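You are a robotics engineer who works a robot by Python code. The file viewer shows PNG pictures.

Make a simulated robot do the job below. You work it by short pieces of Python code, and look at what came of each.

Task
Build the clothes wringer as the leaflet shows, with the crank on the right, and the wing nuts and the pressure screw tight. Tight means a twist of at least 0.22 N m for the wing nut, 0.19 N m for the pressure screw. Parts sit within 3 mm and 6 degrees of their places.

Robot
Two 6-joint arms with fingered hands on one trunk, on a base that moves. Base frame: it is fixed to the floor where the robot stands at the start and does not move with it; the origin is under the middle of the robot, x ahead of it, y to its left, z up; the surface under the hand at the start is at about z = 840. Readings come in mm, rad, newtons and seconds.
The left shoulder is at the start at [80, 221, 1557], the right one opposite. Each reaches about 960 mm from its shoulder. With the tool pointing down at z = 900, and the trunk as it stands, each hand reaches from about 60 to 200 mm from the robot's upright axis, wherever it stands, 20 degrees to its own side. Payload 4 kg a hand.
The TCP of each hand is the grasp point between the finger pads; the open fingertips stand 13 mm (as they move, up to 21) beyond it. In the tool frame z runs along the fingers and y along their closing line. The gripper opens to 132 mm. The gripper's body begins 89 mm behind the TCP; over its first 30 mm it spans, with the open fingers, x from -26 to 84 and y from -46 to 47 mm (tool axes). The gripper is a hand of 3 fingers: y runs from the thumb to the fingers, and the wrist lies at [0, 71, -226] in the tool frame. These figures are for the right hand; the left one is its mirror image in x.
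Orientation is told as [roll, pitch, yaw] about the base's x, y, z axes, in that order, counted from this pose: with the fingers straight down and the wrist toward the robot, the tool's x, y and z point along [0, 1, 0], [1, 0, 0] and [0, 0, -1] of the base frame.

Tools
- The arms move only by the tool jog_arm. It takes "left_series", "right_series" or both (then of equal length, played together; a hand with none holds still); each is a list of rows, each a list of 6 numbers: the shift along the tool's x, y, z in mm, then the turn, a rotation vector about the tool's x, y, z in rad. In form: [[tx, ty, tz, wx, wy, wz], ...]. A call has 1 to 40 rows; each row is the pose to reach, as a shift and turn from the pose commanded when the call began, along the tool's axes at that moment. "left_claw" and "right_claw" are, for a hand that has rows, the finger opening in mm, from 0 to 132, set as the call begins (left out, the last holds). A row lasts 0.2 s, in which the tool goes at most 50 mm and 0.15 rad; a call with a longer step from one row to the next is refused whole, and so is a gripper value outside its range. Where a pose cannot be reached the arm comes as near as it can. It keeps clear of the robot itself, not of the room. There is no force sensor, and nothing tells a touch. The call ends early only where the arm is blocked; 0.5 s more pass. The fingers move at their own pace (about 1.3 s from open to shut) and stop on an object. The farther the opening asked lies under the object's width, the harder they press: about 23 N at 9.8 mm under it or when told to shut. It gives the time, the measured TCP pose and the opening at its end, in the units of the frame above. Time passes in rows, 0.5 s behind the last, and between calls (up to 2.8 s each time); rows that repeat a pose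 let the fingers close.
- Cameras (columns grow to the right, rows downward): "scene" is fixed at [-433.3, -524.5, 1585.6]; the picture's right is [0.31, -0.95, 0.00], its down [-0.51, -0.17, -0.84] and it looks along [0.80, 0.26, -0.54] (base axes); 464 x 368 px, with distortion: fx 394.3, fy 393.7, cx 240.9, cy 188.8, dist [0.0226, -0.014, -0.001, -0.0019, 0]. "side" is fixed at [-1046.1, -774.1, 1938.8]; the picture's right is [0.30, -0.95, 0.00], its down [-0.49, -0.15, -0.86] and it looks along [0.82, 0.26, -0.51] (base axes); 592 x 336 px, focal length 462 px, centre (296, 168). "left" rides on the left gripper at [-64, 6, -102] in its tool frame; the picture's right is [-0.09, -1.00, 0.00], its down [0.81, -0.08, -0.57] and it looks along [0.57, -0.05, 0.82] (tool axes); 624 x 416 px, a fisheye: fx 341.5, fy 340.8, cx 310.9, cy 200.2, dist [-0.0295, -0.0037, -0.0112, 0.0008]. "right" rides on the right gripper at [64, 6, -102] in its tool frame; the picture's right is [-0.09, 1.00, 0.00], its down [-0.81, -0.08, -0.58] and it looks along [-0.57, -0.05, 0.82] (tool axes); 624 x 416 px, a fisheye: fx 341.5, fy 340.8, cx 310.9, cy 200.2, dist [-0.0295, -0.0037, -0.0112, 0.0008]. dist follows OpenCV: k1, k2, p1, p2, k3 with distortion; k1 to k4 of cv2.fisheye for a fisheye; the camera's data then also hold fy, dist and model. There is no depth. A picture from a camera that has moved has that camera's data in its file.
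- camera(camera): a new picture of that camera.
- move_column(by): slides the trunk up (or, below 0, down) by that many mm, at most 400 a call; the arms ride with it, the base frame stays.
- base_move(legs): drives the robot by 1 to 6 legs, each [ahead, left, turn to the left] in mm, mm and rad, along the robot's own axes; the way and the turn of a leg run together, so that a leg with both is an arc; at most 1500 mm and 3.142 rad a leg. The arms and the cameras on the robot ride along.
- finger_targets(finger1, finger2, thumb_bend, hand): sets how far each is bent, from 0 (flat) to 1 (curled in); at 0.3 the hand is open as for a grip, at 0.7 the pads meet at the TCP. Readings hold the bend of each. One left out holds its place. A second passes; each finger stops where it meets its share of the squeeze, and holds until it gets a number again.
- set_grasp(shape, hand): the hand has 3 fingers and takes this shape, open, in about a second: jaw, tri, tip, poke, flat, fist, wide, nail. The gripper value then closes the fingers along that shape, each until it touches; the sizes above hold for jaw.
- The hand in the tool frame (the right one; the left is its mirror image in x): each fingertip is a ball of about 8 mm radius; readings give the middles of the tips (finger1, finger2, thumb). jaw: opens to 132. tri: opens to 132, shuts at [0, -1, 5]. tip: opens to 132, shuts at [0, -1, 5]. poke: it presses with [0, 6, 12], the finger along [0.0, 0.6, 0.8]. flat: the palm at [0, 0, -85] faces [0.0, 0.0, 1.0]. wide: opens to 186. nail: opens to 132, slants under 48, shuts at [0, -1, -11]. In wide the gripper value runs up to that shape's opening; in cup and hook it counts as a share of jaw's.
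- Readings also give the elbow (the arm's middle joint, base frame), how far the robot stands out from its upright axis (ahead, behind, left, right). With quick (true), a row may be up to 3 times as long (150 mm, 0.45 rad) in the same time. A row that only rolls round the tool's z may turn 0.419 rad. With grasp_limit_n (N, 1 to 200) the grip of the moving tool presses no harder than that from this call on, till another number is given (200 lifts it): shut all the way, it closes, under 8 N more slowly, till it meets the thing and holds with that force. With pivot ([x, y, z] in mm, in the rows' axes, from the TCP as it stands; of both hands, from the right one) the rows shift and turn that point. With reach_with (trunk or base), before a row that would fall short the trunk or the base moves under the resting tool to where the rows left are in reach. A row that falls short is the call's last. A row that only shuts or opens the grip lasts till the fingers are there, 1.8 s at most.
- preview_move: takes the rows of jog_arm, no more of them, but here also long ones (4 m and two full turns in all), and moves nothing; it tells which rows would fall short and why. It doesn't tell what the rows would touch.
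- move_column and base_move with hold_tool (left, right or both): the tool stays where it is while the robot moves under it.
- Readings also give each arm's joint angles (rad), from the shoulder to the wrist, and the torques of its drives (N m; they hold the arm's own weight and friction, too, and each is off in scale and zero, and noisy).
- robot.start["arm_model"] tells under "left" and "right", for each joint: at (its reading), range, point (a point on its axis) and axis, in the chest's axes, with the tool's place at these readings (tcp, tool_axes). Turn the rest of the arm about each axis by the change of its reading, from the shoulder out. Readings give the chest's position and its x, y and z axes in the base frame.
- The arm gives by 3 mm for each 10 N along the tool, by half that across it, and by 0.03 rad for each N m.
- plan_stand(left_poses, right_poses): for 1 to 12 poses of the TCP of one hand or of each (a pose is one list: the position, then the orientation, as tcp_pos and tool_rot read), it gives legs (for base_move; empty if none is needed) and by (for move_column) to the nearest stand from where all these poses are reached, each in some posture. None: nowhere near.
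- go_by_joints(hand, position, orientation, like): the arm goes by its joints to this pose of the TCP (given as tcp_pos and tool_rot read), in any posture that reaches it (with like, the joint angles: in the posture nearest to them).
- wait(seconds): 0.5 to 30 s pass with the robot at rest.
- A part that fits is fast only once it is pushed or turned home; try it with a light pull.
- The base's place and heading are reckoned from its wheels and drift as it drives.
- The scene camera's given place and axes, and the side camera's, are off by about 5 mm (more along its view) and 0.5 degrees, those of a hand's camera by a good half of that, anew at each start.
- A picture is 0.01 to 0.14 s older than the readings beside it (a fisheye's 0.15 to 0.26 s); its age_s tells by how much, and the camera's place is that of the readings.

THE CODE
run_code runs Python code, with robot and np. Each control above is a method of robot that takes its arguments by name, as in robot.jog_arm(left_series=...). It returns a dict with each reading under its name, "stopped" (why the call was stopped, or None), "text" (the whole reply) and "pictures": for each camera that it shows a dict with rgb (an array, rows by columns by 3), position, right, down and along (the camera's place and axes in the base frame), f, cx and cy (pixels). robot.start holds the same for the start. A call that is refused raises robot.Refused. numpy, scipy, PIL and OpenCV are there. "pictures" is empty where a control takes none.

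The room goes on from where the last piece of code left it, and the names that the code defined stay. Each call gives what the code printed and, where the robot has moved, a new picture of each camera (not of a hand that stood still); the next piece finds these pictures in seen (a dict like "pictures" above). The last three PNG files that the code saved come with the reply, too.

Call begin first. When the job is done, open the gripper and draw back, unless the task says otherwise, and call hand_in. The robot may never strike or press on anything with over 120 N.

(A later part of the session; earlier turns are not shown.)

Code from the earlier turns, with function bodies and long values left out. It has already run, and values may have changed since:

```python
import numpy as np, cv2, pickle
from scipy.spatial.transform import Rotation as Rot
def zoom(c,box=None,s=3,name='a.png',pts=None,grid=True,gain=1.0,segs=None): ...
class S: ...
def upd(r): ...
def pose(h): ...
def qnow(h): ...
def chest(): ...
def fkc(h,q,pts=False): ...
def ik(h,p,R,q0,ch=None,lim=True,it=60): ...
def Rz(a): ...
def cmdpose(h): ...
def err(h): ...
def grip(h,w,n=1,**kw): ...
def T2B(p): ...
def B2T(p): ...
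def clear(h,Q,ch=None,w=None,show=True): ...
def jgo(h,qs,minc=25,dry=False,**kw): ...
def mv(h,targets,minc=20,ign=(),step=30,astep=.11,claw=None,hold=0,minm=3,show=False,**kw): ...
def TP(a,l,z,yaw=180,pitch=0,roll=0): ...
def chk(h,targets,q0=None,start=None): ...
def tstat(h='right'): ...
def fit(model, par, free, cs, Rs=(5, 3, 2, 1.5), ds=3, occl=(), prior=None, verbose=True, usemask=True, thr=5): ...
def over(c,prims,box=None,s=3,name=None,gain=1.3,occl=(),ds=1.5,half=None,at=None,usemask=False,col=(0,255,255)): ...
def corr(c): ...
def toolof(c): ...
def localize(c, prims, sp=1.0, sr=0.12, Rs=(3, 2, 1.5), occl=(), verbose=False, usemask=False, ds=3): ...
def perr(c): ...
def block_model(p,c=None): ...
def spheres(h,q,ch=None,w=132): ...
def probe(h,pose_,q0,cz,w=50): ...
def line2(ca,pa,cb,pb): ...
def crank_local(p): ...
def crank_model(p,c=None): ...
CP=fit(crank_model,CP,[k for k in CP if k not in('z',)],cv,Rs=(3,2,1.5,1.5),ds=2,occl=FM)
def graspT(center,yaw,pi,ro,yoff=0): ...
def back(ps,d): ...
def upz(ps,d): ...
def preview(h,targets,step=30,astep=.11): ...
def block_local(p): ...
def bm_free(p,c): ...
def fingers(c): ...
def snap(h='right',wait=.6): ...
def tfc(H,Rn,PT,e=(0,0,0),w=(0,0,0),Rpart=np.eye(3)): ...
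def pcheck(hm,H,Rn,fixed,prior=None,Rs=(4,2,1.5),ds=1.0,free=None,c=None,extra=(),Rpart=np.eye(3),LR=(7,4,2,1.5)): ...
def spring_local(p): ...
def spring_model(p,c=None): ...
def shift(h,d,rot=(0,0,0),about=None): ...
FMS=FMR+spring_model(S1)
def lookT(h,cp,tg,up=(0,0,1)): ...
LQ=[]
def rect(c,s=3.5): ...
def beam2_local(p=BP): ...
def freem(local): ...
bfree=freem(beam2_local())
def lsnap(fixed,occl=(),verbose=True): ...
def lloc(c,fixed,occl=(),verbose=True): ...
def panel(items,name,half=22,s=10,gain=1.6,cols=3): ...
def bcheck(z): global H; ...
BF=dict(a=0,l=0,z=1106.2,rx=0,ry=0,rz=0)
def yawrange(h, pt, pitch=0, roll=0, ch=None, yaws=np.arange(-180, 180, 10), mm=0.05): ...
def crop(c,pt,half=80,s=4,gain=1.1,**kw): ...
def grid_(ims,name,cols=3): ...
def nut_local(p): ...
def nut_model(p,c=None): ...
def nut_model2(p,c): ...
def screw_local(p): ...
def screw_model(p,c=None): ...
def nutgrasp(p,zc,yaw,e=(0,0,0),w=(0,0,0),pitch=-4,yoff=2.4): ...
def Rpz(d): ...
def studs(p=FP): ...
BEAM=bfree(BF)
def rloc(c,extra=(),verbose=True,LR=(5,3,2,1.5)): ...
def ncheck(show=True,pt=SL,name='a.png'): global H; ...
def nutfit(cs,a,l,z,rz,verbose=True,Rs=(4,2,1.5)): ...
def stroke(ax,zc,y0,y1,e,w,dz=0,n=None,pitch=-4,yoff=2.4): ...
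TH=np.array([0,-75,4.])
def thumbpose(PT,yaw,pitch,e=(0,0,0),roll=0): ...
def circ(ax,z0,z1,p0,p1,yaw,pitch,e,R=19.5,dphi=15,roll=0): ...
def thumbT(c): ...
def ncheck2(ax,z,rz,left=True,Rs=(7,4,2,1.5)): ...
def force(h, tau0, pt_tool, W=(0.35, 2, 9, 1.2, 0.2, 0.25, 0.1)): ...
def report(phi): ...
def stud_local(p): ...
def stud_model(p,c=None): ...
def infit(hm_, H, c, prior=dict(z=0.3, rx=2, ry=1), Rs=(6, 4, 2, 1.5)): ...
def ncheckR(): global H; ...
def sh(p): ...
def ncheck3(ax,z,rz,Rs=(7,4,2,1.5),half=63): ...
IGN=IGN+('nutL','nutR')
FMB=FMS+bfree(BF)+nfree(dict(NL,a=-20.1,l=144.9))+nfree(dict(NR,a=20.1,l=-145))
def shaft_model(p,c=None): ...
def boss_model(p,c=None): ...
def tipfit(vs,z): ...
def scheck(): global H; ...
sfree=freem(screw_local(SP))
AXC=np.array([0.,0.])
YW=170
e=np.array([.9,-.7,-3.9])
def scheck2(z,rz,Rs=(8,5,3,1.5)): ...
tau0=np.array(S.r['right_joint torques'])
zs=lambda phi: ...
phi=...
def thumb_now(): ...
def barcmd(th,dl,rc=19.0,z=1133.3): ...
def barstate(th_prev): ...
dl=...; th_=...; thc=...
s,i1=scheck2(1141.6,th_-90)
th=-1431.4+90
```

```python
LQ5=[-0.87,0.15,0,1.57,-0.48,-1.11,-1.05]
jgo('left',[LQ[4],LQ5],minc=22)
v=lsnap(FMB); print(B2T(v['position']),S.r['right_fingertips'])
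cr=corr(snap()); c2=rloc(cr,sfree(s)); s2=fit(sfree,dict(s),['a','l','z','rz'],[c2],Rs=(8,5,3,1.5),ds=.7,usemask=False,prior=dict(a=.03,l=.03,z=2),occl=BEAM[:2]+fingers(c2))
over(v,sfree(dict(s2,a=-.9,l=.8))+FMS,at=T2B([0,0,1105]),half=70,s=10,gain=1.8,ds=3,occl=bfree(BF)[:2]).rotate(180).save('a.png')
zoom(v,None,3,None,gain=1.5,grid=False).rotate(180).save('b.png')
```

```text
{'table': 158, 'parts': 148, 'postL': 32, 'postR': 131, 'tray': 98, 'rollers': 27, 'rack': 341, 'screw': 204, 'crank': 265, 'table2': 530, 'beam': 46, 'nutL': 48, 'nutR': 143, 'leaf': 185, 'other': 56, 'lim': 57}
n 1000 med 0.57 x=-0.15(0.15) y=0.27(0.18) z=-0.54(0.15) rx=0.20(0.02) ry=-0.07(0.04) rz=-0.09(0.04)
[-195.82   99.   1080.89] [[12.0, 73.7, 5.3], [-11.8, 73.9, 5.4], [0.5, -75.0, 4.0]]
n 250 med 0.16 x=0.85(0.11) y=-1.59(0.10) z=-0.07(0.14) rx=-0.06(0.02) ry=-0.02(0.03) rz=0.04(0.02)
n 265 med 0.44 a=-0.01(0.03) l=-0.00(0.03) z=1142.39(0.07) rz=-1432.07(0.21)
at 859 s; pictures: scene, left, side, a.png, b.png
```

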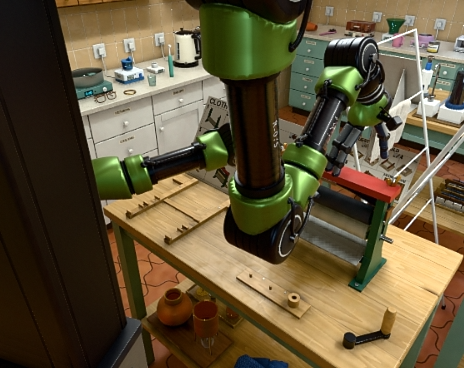

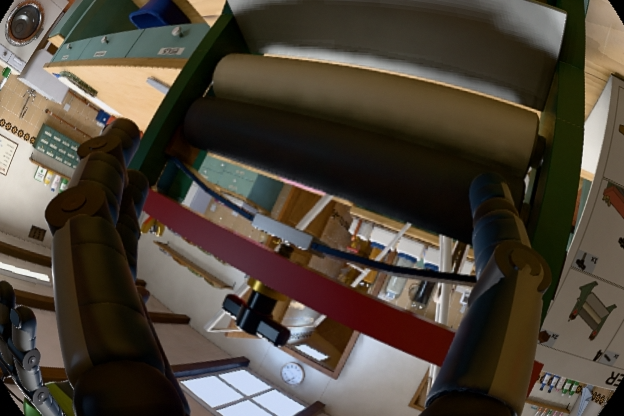

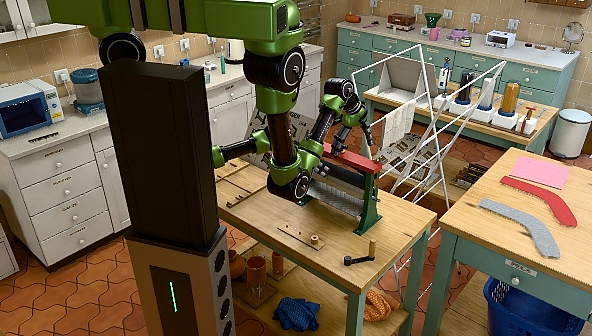

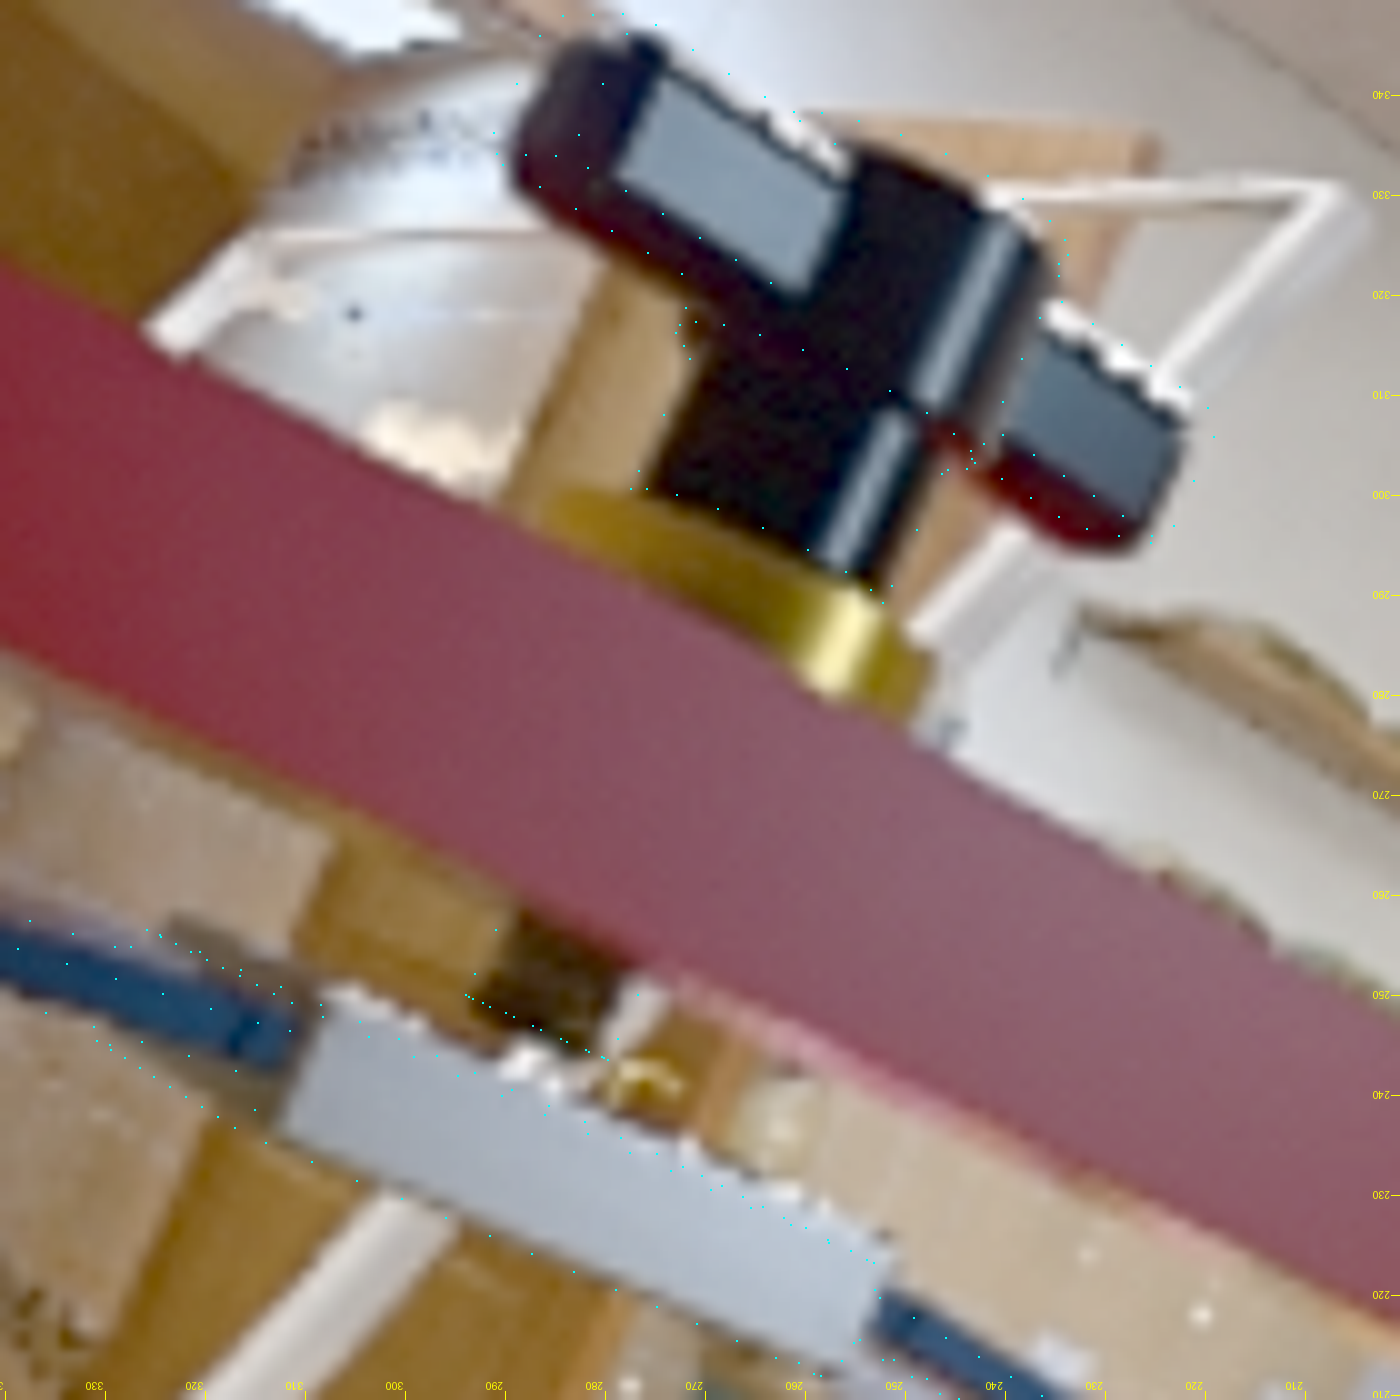

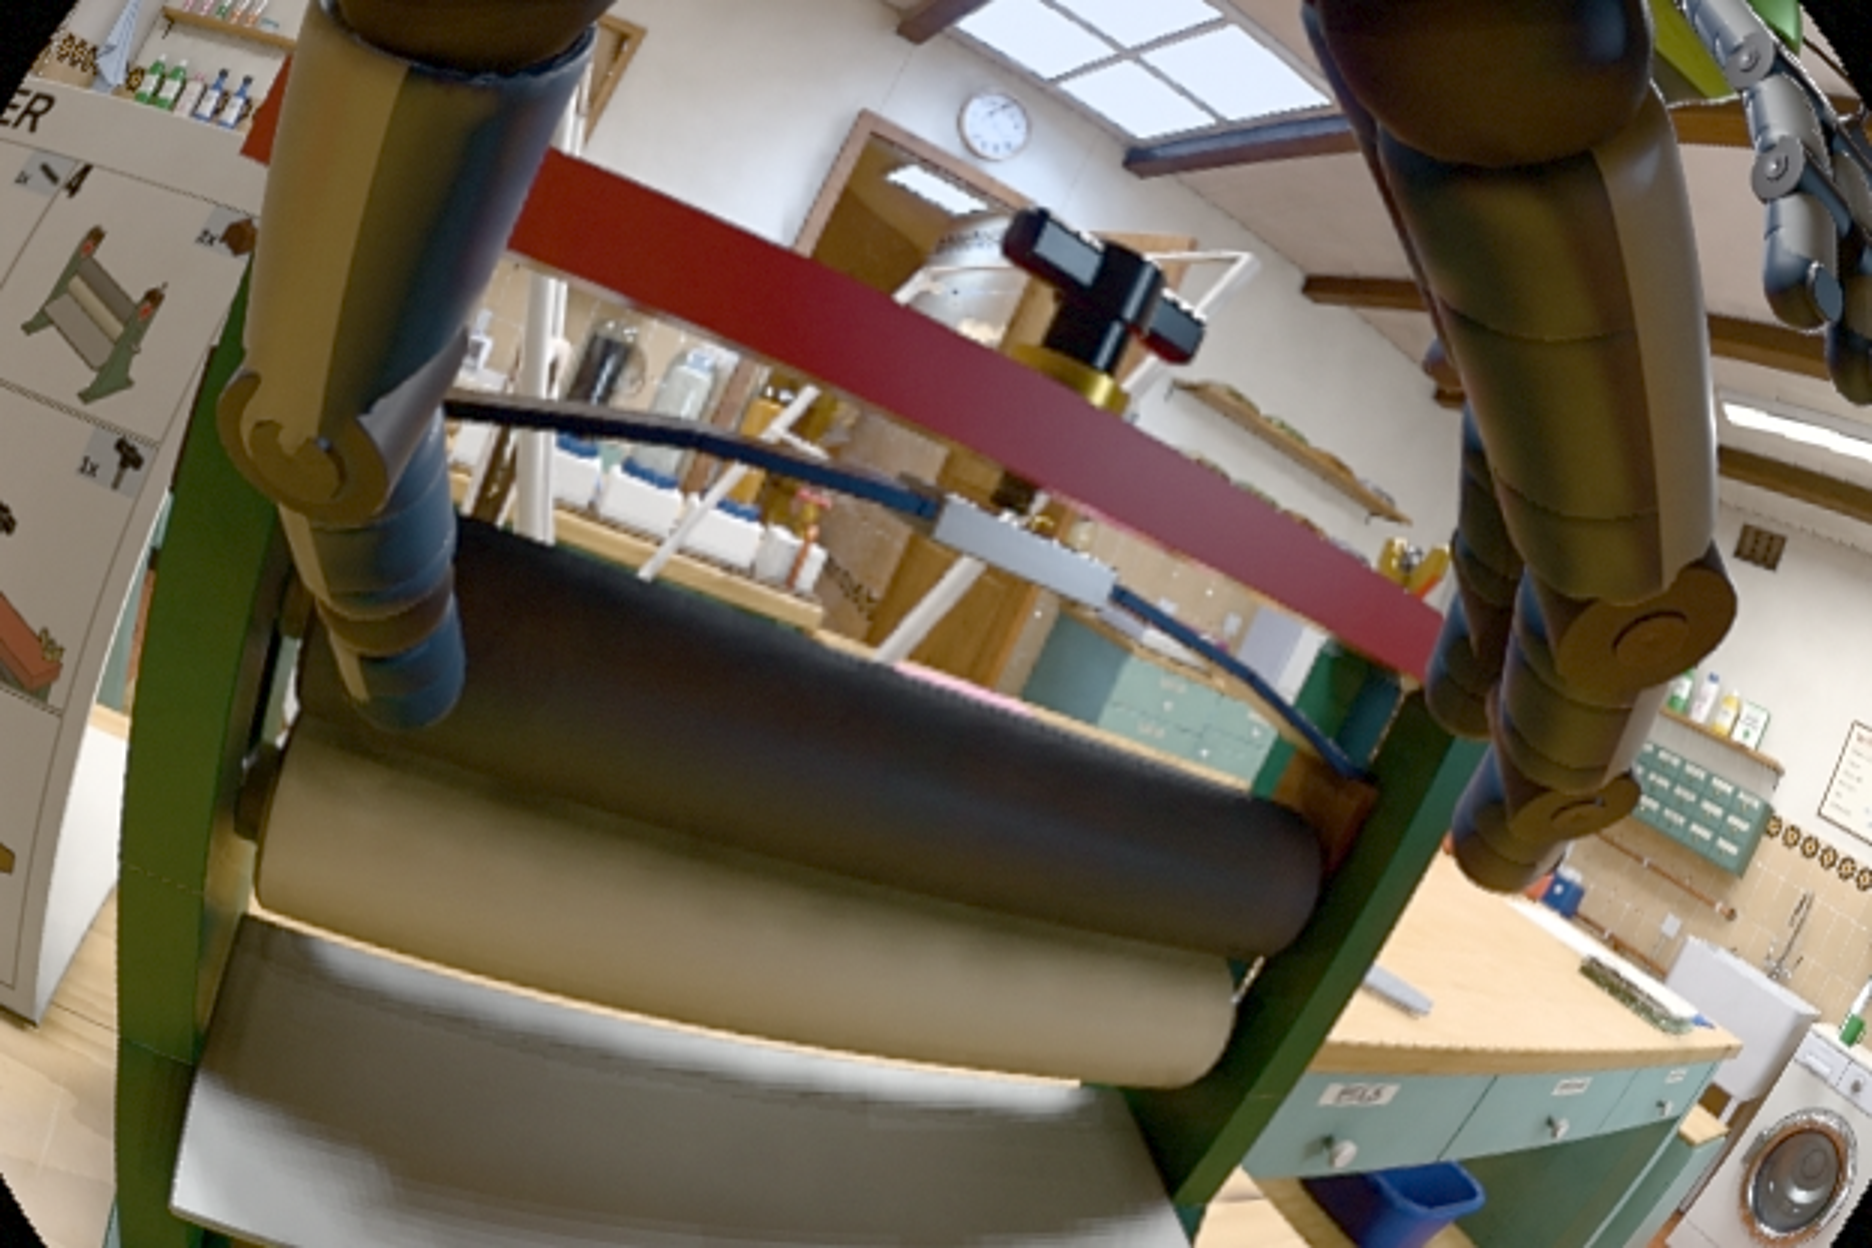

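```python
jgo('left',[LQ[4],LQ[3]],minc=22)
th=-1432+90+180; e=np.array([.9,-.7,-3.9]); YW=168
b0=barcmd(th,-7,rc=18.5,z=1133.8)
mv('right',[upz(b0,45)],ign=IGN,show=True); mv('right',[b0],ign=IGN,step=6)
upd(robot.wait(seconds=.6)); tau0=np.array(S.r['right_joint torques']); print(tau0); barstate(th)
mv('right',[barcmd(th,-3,rc=18.5,z=1133.8)],ign=IGN,step=2); barstate(th)
for dl in (1,3,5,6.5,8,9.5,11,12.5,14,15.5):
    mv('right',[barcmd(th,dl,rc=18.5,z=1133.8)],ign=IGN,step=1); th_,Fn,tq=barstate(th); print('    dl',dl,err('right')[0]@Rz(S.TH)-e,S.r['right_joint torques'])
    if tq>.39: break
```

```text
{'table': 157, 'parts': 148, 'postL': 40, 'postR': 155, 'tray': 102, 'rollers': 45, 'rack': 359, 'screw': 204, 'crank': 274, 'table2': 552, 'beam': 60, 'nutL': 58, 'nutR': 169, 'leaf': 195, 'other': 73, 'lim': 51}
{'table': 306, 'parts': 392, 'postL': 140, 'postR': 64, 'tray': 248, 'rollers': 95, 'rack': 248, 'screw': 297, 'crank': 312, 'table2': 474, 'beam': 67, 'nutL': 125, 'nutR': 56, 'leaf': 268, 'other': 103, 'lim': 20}
[ 1.79  9.73  2.4   9.54  0.15  0.82 -0.08]
bar -1147 rz -1237 R 27.3 Fn 0.0 Fr 0.0 Fz 0.0 torque(raw) -0.000 [0.5, -75.0, 4.0]
bar -1150 rz -1240 R 24.6 Fn 1.9 Fr 0.6 Fz -1.4 torque(raw) 0.047 [-0.6, -75.7, 4.3]
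bar -1152 rz -1242 R 24.1 Fn 8.4 Fr -0.4 Fz -2.0 torque(raw) 0.165 [0.2, -78.0, 3.6]
    dl 1 [-0.07  2.85  0.7 ] [2.38, 6.45, 2.46, 8.69, 0.27, -1.45, -0.29]
bar -1154 rz -1244 R 22.8 Fn 14.8 Fr -1.9 Fz 1.0 torque(raw) 0.252 [-0.7, -76.8, 3.7]
    dl 3 [1.97 2.72 1.5 ] [1.71, 5.03, 2.23, 9.23, 0.31, -2.57, -0.28]
bar -1155 rz -1245 R 22.6 Fn 18.8 Fr -2.2 Fz -0.7 torque(raw) 0.320 [-0.7, -76.8, 3.7]
    dl 5 [3.63 2.75 1.6 ] [1.68, 1.88, 2.31, 8.4, 0.45, -3.71, -0.35]
bar -1159 rz -1249 R 23.2 Fn 23.6 Fr -1.2 Fz 1.7 torque(raw) 0.438 [-0.1, -76.3, 4.3]
    dl 6.5 [4.89 1.45 1.1 ] [1.5, 1.94, 2.36, 8.52, 0.26, -4.49, -0.43]
at 872 s; pictures: scene, right, left, side
```

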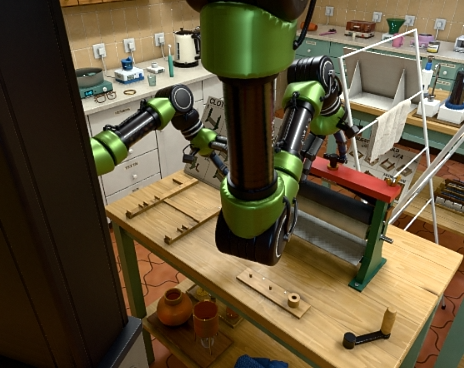

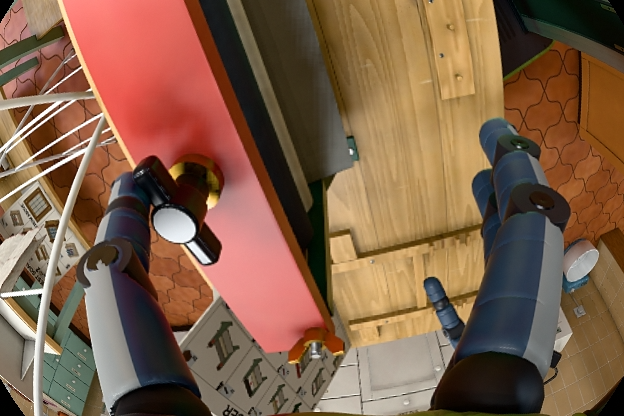

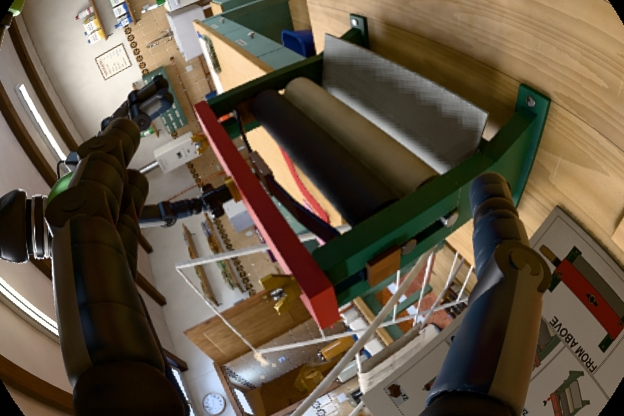

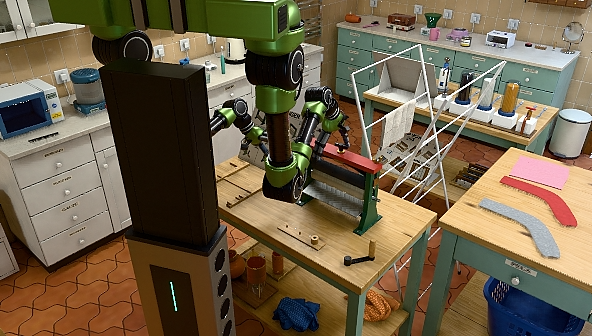

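```python
barstate(th); sA,iA=scheck2(1142.2,-1438); barstate(th)
mv('right',[barcmd(th,-10,rc=17,z=1133.8)],ign=IGN,step=3); barstate(th)
mv('right',[shift('right',[0,0,40])],ign=IGN,step=10)
sB,iB=scheck2(1142.2,sA['rz'])
grid_(iA+iB,'a.png',2)
```

```text
bar -1159 rz -1249 R 23.2 Fn 23.6 Fr -1.2 Fz 1.7 torque(raw) 0.438 [-0.1, -76.3, 4.3]
tool T [ -58.89   -1.45 1139.2 ] minus cmd [ 6.36 -0.32 -2.5 ] [ 0.23 -0.32  0.53]
right t=872 T [ -59.65   -0.68 1139.  ] err [ 5.6   0.45 -2.7 ] [ 0.28 -0.35  0.46] w 131.5 q [ 0.08  0.    0.    2.17 -0.33 -1.53 -2.71] tau [ 1.05  0.1   2.46  8.46  0.42 -5.02 -0.33]
thumb [  15.93  -16.5  1135.26] R 22.9 phi -46.0 tip [-0.1, -76.3, 4.3]
n 274 med 0.4 a=0.02(0.03) l=-0.01(0.02) z=1141.76(0.06) rz=-1435.02(0.14)
bar -1159 rz -1249 R 23.5 Fn 26.5 Fr -2.3 Fz 1.5 torque(raw) 0.490 [-0.1, -76.3, 4.3]
bar -1154 rz -1244 R 21.4 Fn 1.7 Fr -1.6 Fz -1.1 torque(raw) 0.008 [-0.2, -68.4, 6.6]
tool T [ -49.9     2.91 1177.63] minus cmd [-0.78  0.25 -4.07] [ 0.18 -0.09 -0.3 ]
right t=877 T [ -51.05    3.37 1178.2 ] err [-1.93  0.71 -3.5 ] [ 0.24  0.01 -0.28] w 131.6 q [ 0.07  0.1   0.    2.18 -0.34 -1.65 -2.73] tau [ 1.96 10.94  2.59  9.02  0.14  0.87 -0.1 ]
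thumb [  22.88  -13.05 1173.3 ] R 26.3 phi -29.7 tip [0.1, -74.5, 4.4]
n 269 med 0.59 a=0.01(0.03) l=-0.00(0.03) z=1141.81(0.08) rz=-1436.36(0.15)
at 877 s; pictures: scene, right, side, a.png
```

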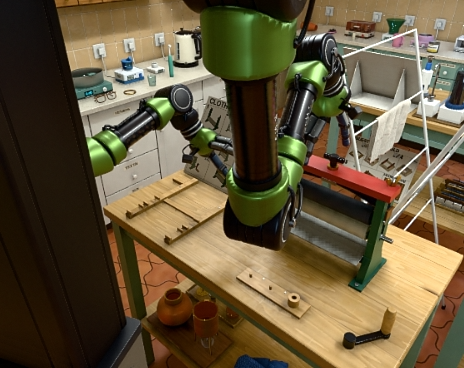

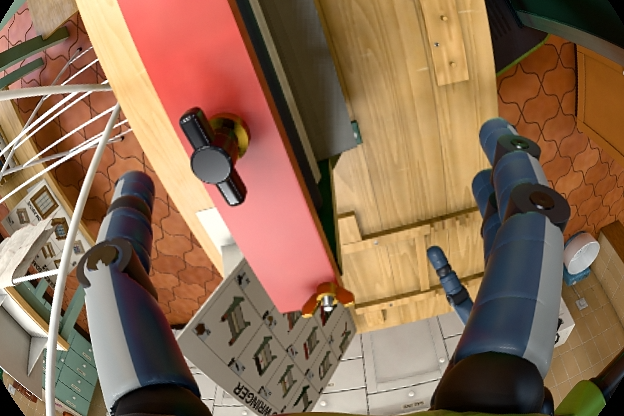

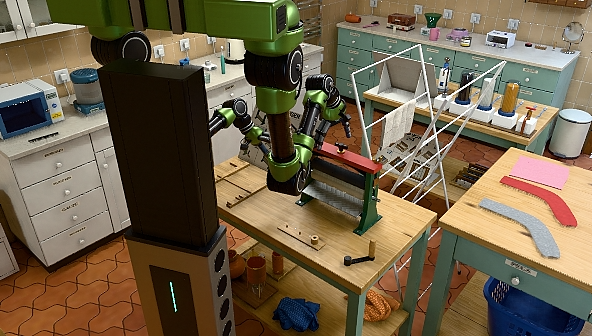

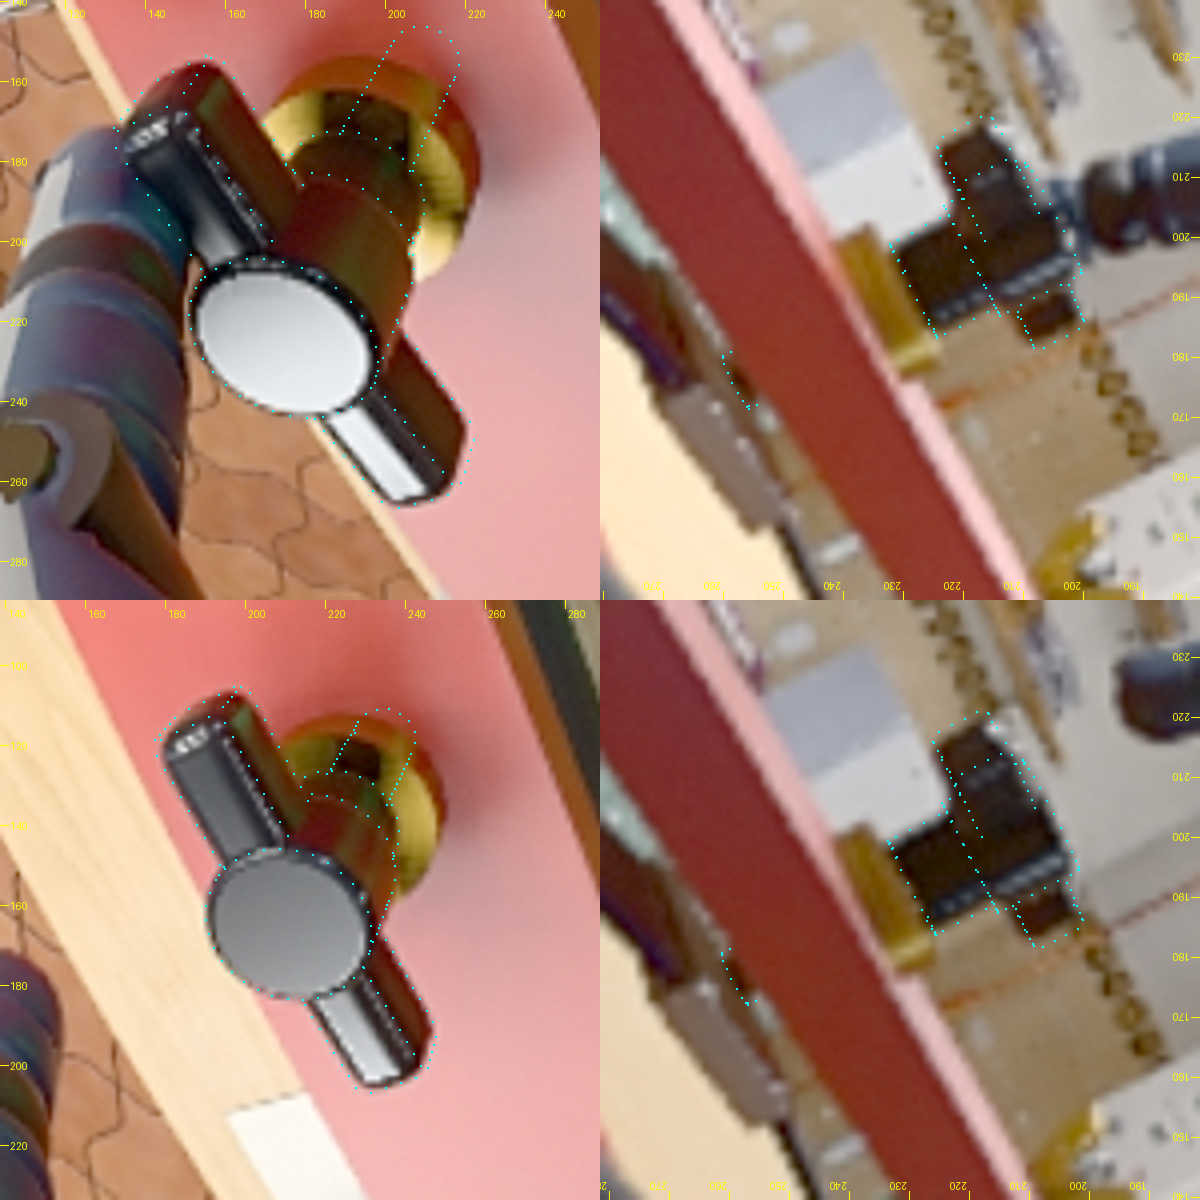

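```python
e=np.array([.7,-.6,-3.9]); w=np.array([0,0,-.25])
g=nutgrasp(AXC,1134,179.5,e,w,yoff=2.8)
mv('right',[upz(g,40)],ign=IGN,claw=36,minm=1,show=True); mv('right',[g],ign=IGN,minm=1,step=6,show=True)
cr=corr(snap()); c2=rloc(cr,sfree(sB)); e,w=perr(c2); tstat()
s=fit(sfree,dict(sB),['a','l','z','rz'],[c2],Rs=(6,4,2,1.5),ds=.7,usemask=False,prior=dict(a=.1,l=.1,z=2),occl=BEAM[:2]+fingers(c2))
pt,Rt=toolof(c2); print('hub in tool',Rt.T@(T2B([0,0,s['z']-8])-pt))
over(c2,sfree(s),(220,80,420,270),s=5,gain=1.6,ds=1.5,name='a.png')
```

```text
{'table': 306, 'parts': 394, 'postL': 130, 'postR': 129, 'tray': 242, 'rollers': 91, 'rack': 189, 'screw': 292, 'crank': 308, 'table2': 498, 'beam': 63, 'nutL': 115, 'nutR': 116, 'leaf': 225, 'other': 119, 'lim': 5}
{'table': 286, 'parts': 371, 'postL': 114, 'postR': 116, 'tray': 201, 'rollers': 53, 'rack': 201, 'screw': 292, 'crank': 307, 'table2': 483, 'beam': 26, 'nutL': 100, 'nutR': 110, 'leaf': 222, 'other': 137, 'lim': 5}
n 113 med 0.17 x=1.79(0.08) y=-0.76(0.11) z=-0.19(0.15) rx=-0.00(0.03) ry=-0.03(0.03) rz=0.02(0.02)
tool T [   1.85   -0.39 1137.82] minus cmd [-0.55 -0.96 -4.18] [ 0.12  0.14 -0.13]
right t=881 T [   0.84    0.54 1138.6 ] err [-1.55 -0.04 -3.39] [ 0.17  0.12 -0.13] w 37.5 q [ 0.17  0.19  0.    1.94 -0.14 -1.51 -2.93] tau [ 2.15 13.27  2.38  9.22  0.27  0.82 -0.05]
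n 265 med 0.56 a=-0.20(0.02) l=-0.13(0.07) z=1142.08(0.12) rz=-1435.31(0.08)
hub in tool [-0.37  1.57  3.86]
at 881 s; pictures: scene, right, side, a.png
```

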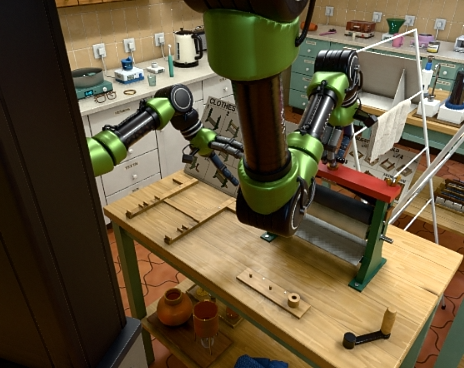

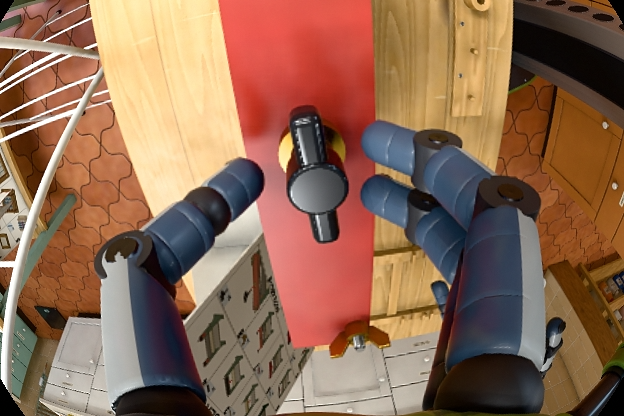

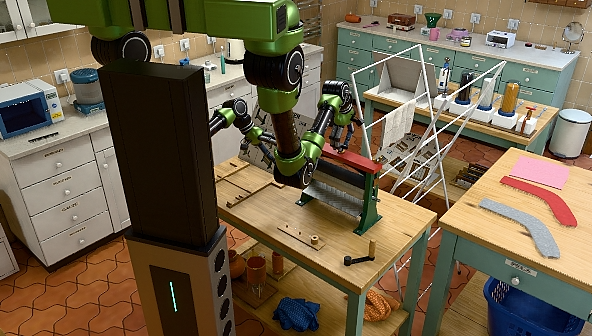

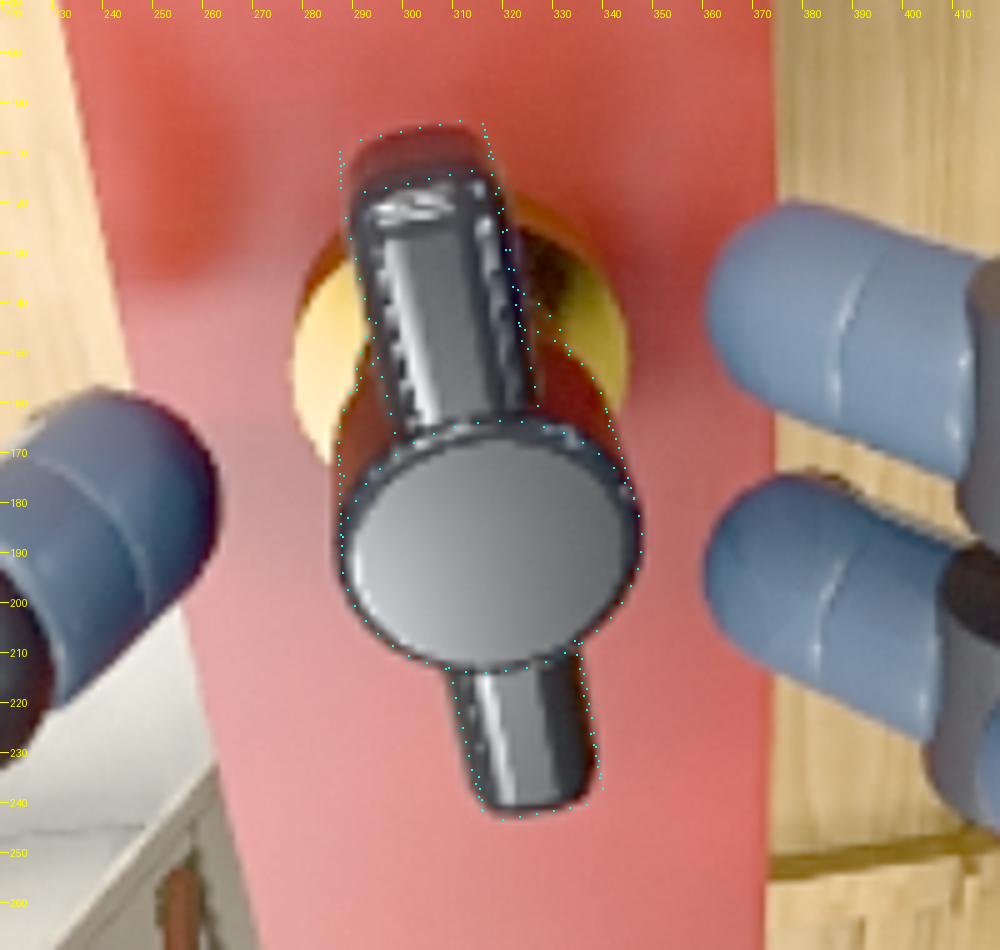

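```python
def wrench(h,tau0,pt_tool,W=(.35,1.5,9,.6,.15,.2,.04)):
    q=qnow(h); c,C_=chest(); p,R,P,AX=fkc(h,q,True); pt=p+R@pt_tool
    J=np.c_[np.cross(AX,pt-P)/1000,AX]; d=np.array(S.r[h+'_joint torques'])-tau0; W=np.array(W)
    x=np.linalg.lstsq(np.r_[J/W[:,None],np.diag([1/15,1/15,1/15,1/.15,1/.15,1/2.])],np.r_[d/W,np.zeros(6)],rcond=None)[0]
    return (C_@x[:3])@Rz(S.TH),(C_@x[3:])@Rz(S.TH)
mv('right',[shift('right',[1.3,.3,0])],ign=IGN,minm=1)
upd(robot.wait(seconds=.6)); tau0=np.array(S.r['right_joint torques'])
grip('right',0,5,grasp_limit_n=200); print(S.r['right_fingertips'],wrench('right',tau0,np.array([0,2.8,4.3])))
def twist(ab,d):
    p0_,R0_=cmdpose('right'); ab=T2B(ab); mv('right',[(ab+Rz(d)@(p0_-ab),Rz(d)@R0_)],ign=IGN,minm=1,astep=.035)
def sang(rz):
    cr=corr(snap()); g0=dict(a=0,l=0,z=1142,rx=0,ry=0,rz=rz); c2=localize(cr,BEAM,sp=1.5,sr=.3,occl=fingers(cr)+sfree(g0)+studs(),ds=1.5,Rs=(5,3,2,1.5)); 
    p,R=toolof(c2); w_=np.degrees(Rot.from_matrix(R@cmdpose('right')[1].T).as_rotvec()@Rz(S.TH))
    fg=[(p[0],p[1],p[2],p[3]-2.2,p[4]) for p in fingers(c2)]
    s=fit(sfree,g0,['a','l','z','rz'],[c2],Rs=(6,4,2,1.5),ds=.7,usemask=False,prior=dict(a=.3,l=.3,z=.1),occl=BEAM[:2]+fg,verbose=False)
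    F,M=wrench('right',tau0,np.array([0,2.8,4.3])); print('rz %.1f'%s['rz'],'tool rot err',w_,'F',F,'M',M,S.r['right_fingertips'],S.r['right_joint torques']); return s,c2,M
rz=-1435.5; ims=[]
s,c2,M=sang(rz); ims.append(over(c2,sfree(s),(240,90,400,260),s=3,gain=1.6,ds=2.5))
for k in range(5):
    twist([-.6,.8,1134],-4); s,c2,M=sang(s['rz']-1); ims.append(over(c2,sfree(s),(240,90,400,260),s=3,gain=1.6,ds=2.5))
    if M[2]<-.45: break
grid_(ims,'a.png',3)
```

```text
width 15.2 bend [0.66, 0.66, 0.66]
[[12.5, 14.8, 4.9], [-12.1, 14.6, 4.7], [-0.3, -13.5, 2.6]] (array([ 1.04, -0.11,  1.2 ]), array([ 0.02,  0.  , -0.03]))
rz -1435.4 tool rot err [ 0.11  0.08 -0.1 ] F [0.98 0.23 1.26] M [ 0.01  0.   -0.03] [[12.5, 14.8, 4.9], [-12.1, 14.6, 4.7], [-0.3, -13.5, 2.6]] [1.7, 14.5, 2.35, 9.96, 0.27, 1.11, -0.04]
rz -1435.9 tool rot err [-0.15 -0.06  0.31] F [ 1.91 -0.27  4.7 ] M [-0.   -0.   -0.24] [[12.2, 13.8, 4.3], [-12.1, 14.6, 4.7], [-0.3, -13.5, 2.6]] [2.19, 16.25, 2.54, 11.31, -0.08, 1.45, 0.09]
rz -1436.2 tool rot err [-0.    0.14  0.5 ] F [2.52 3.91 2.83] M [ 0.04  0.02 -0.45] [[11.7, 12.9, 3.8], [-11.8, 15.7, 5.1], [-0.3, -13.5, 2.6]] [0.7, 16.78, 2.09, 10.68, 0.82, 1.58, 0.7]
rz -1436.7 tool rot err [-0.1   0.06  0.46] F [4.28 3.09 2.33] M [ 0.    0.   -0.54] [[11.7, 12.9, 3.8], [-12.1, 15.9, 6.2], [-0.3, -13.5, 2.6]] [1.2, 16.86, 2.21, 10.65, 0.42, 1.9, 0.72]
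at 891 s; pictures: scene, right, side, a.png
```

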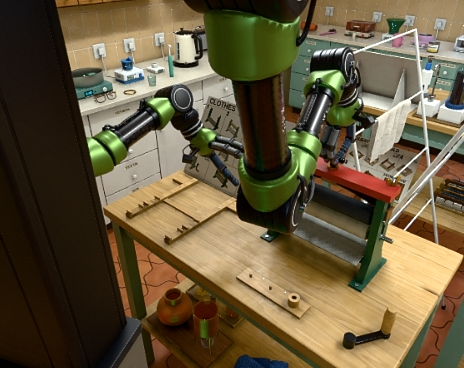

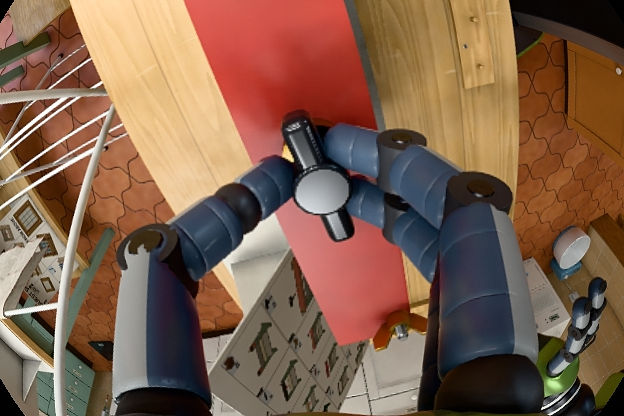

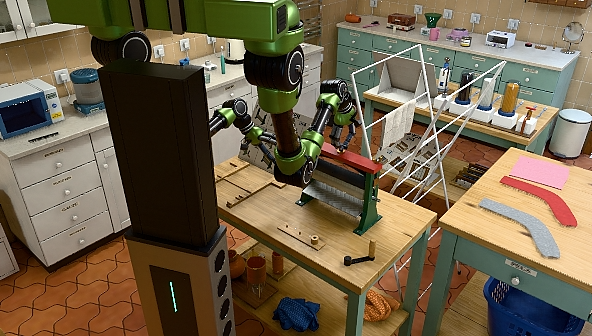

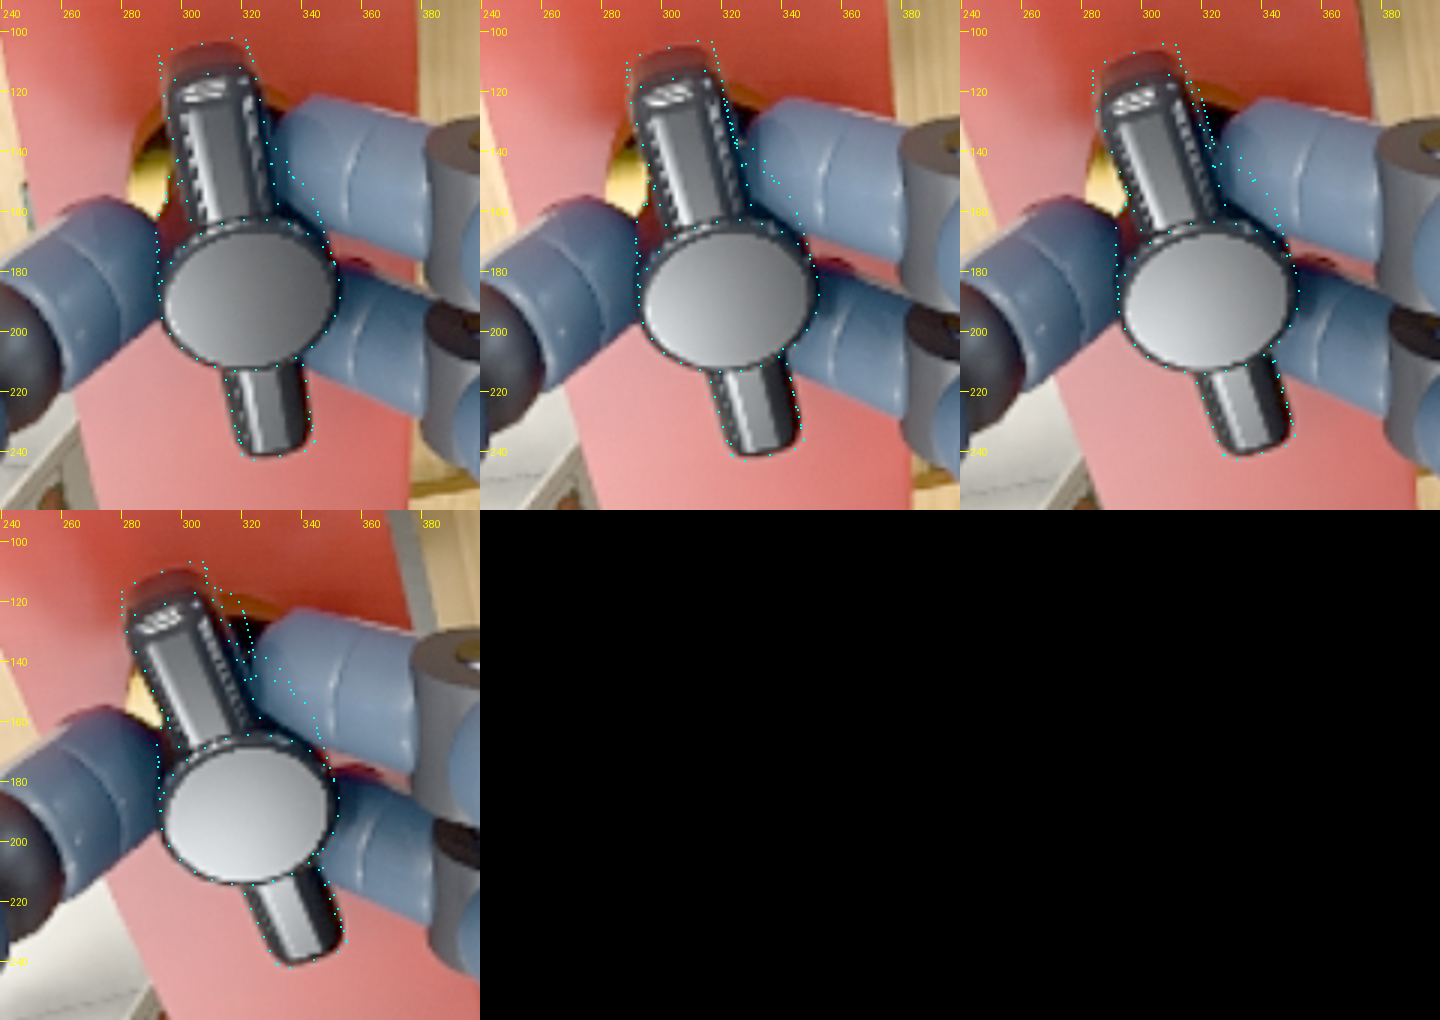

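```python
grip('right',40,4)
mv('right',[shift('right',[0,0,45])],ign=IGN,minm=1,step=10)
cr=corr(snap()); c2=rloc(cr,sfree(s)); sF=fit(sfree,dict(s),['a','l','z','rz'],[c2],Rs=(6,4,2,1.5),ds=.7,usemask=False,prior=dict(a=.03,l=.03,z=2),occl=BEAM[:2]+fingers(c2))
S.obs['knob']=([-12,-29,1106],[12,29,1143]); IGN=IGN+('knob',)
jgo('left',[LQ[1]])
path=[TP(-90,-100,1190,155,-4),TP(-150,-190,1120,140),TP(-190,-225,1000,130)]
chk('right',path); preview('right',path)
print(CP)
```

```text
width 40.2 bend [0.58, 0.58, 0.58]
n 117 med 0.33 x=0.89(0.11) y=-0.89(0.15) z=-1.74(0.19) rx=-0.06(0.03) ry=-0.01(0.03) rz=0.03(0.03)
n 263 med 0.56 a=-0.35(0.02) l=-0.17(0.03) z=1141.74(0.12) rz=-1436.44(0.10)
{'table': 187, 'parts': 169, 'postL': 86, 'postR': 301, 'tray': 136, 'rollers': 88, 'rack': 307, 'screw': 319, 'crank': 447, 'table2': 686, 'beam': 91, 'nutL': 95, 'nutR': 304, 'knob': 177, 'leaf': 133, 'other': 134, 'lim': 44}
[ -90. -100. 1190.] [ 0.33  0.04  0.    2.31 -0.3  -1.77 -2.78] lim 22 knob 29
[-150. -190. 1120.] [ 0.57 -0.24  0.    2.34 -0.34 -1.47 -2.68] lim 22 postR 53
[-190. -225. 1000.] [ 0.7  -0.39  0.    2.09 -0.4  -1.12 -2.5 ] lim 26 crank 60
every row is in reach
{'a': 155.04170256501212, 'l': -63.41264993755775, 'z': 839.3, 'yaw': 4.357236184790779, 'hh': 24.5, 'hr': 12.857293434611128, 'aw': 7.018487569403359, 'a0': -0.8761019455859516, 'a1': 8.119877071164318, 'L': 90.0774426946774, 'er': 11.541144356538897, 'top': 79.79183016048208, 'gr': 11.131907411697997}
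at 897 s; pictures: scene, right, left, side
```

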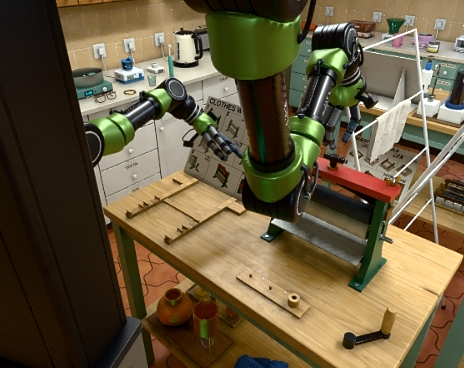

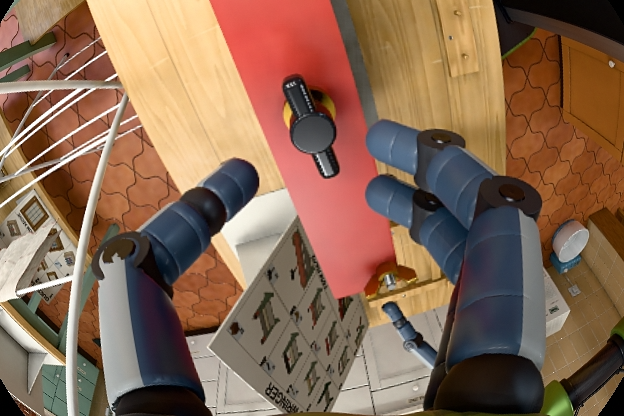

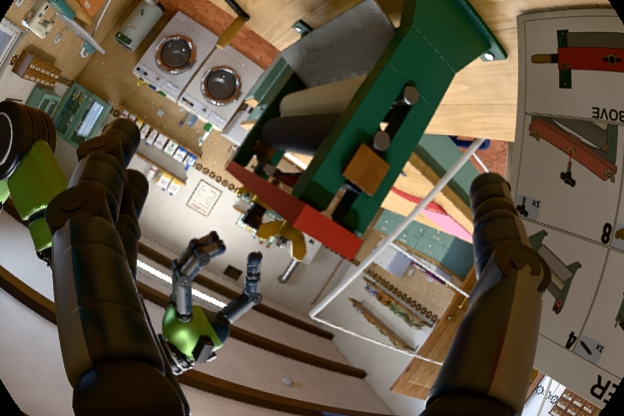

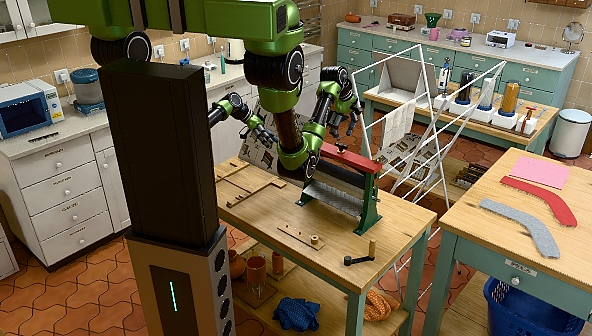

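```python
mv('right',path,show=True)
KV=[corr(snap())]
for t in (TP(-205,-205,965,135),TP(-205,-205,965,75)):
    try: mv('right',[t],show=True); KV.append(corr(snap()))
    except Exception as ex: print(ex)
for c in KV: perr(c)
grid_([zoom(c,None,1.5,None) if False else zoom(c,(120,0,520,300),2,None,gain=1.3) for c in KV],'a.png',2)
```

```text
{'table': 146, 'parts': 413, 'postL': 139, 'postR': 53, 'tray': 149, 'rollers': 93, 'rack': 230, 'screw': 165, 'crank': 60, 'table2': 421, 'beam': 66, 'nutL': 126, 'nutR': 68, 'knob': 29, 'leaf': 281, 'other': 233, 'lim': 22}
{'table': 111, 'parts': 436, 'postL': 311, 'postR': 128, 'tray': 141, 'rollers': 130, 'rack': 432, 'screw': 127, 'crank': 34, 'table2': 421, 'beam': 127, 'nutL': 294, 'nutR': 154, 'knob': 213, 'leaf': 455, 'other': 268, 'lim': 50}
{'table': 112, 'parts': 426, 'postL': 258, 'postR': 107, 'tray': 119, 'rollers': 134, 'rack': 416, 'screw': 125, 'crank': 33, 'table2': 425, 'beam': 118, 'nutL': 242, 'nutR': 135, 'knob': 150, 'leaf': 421, 'other': 273, 'lim': 31}
tool T [-191.4  -226.15  996.57] minus cmd [-1.4  -1.15 -3.43] [ 0.2  -0.   -0.27]
tool T [-208.75 -206.78  961.78] minus cmd [-3.75 -1.78 -3.22] [ 0.07  0.12 -0.55]
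tool T [-205.27 -205.98  961.95] minus cmd [-0.27 -0.98 -3.05] [ 0.03 -0.11 -0.21]
at 906 s; pictures: scene, right, side, a.png
```

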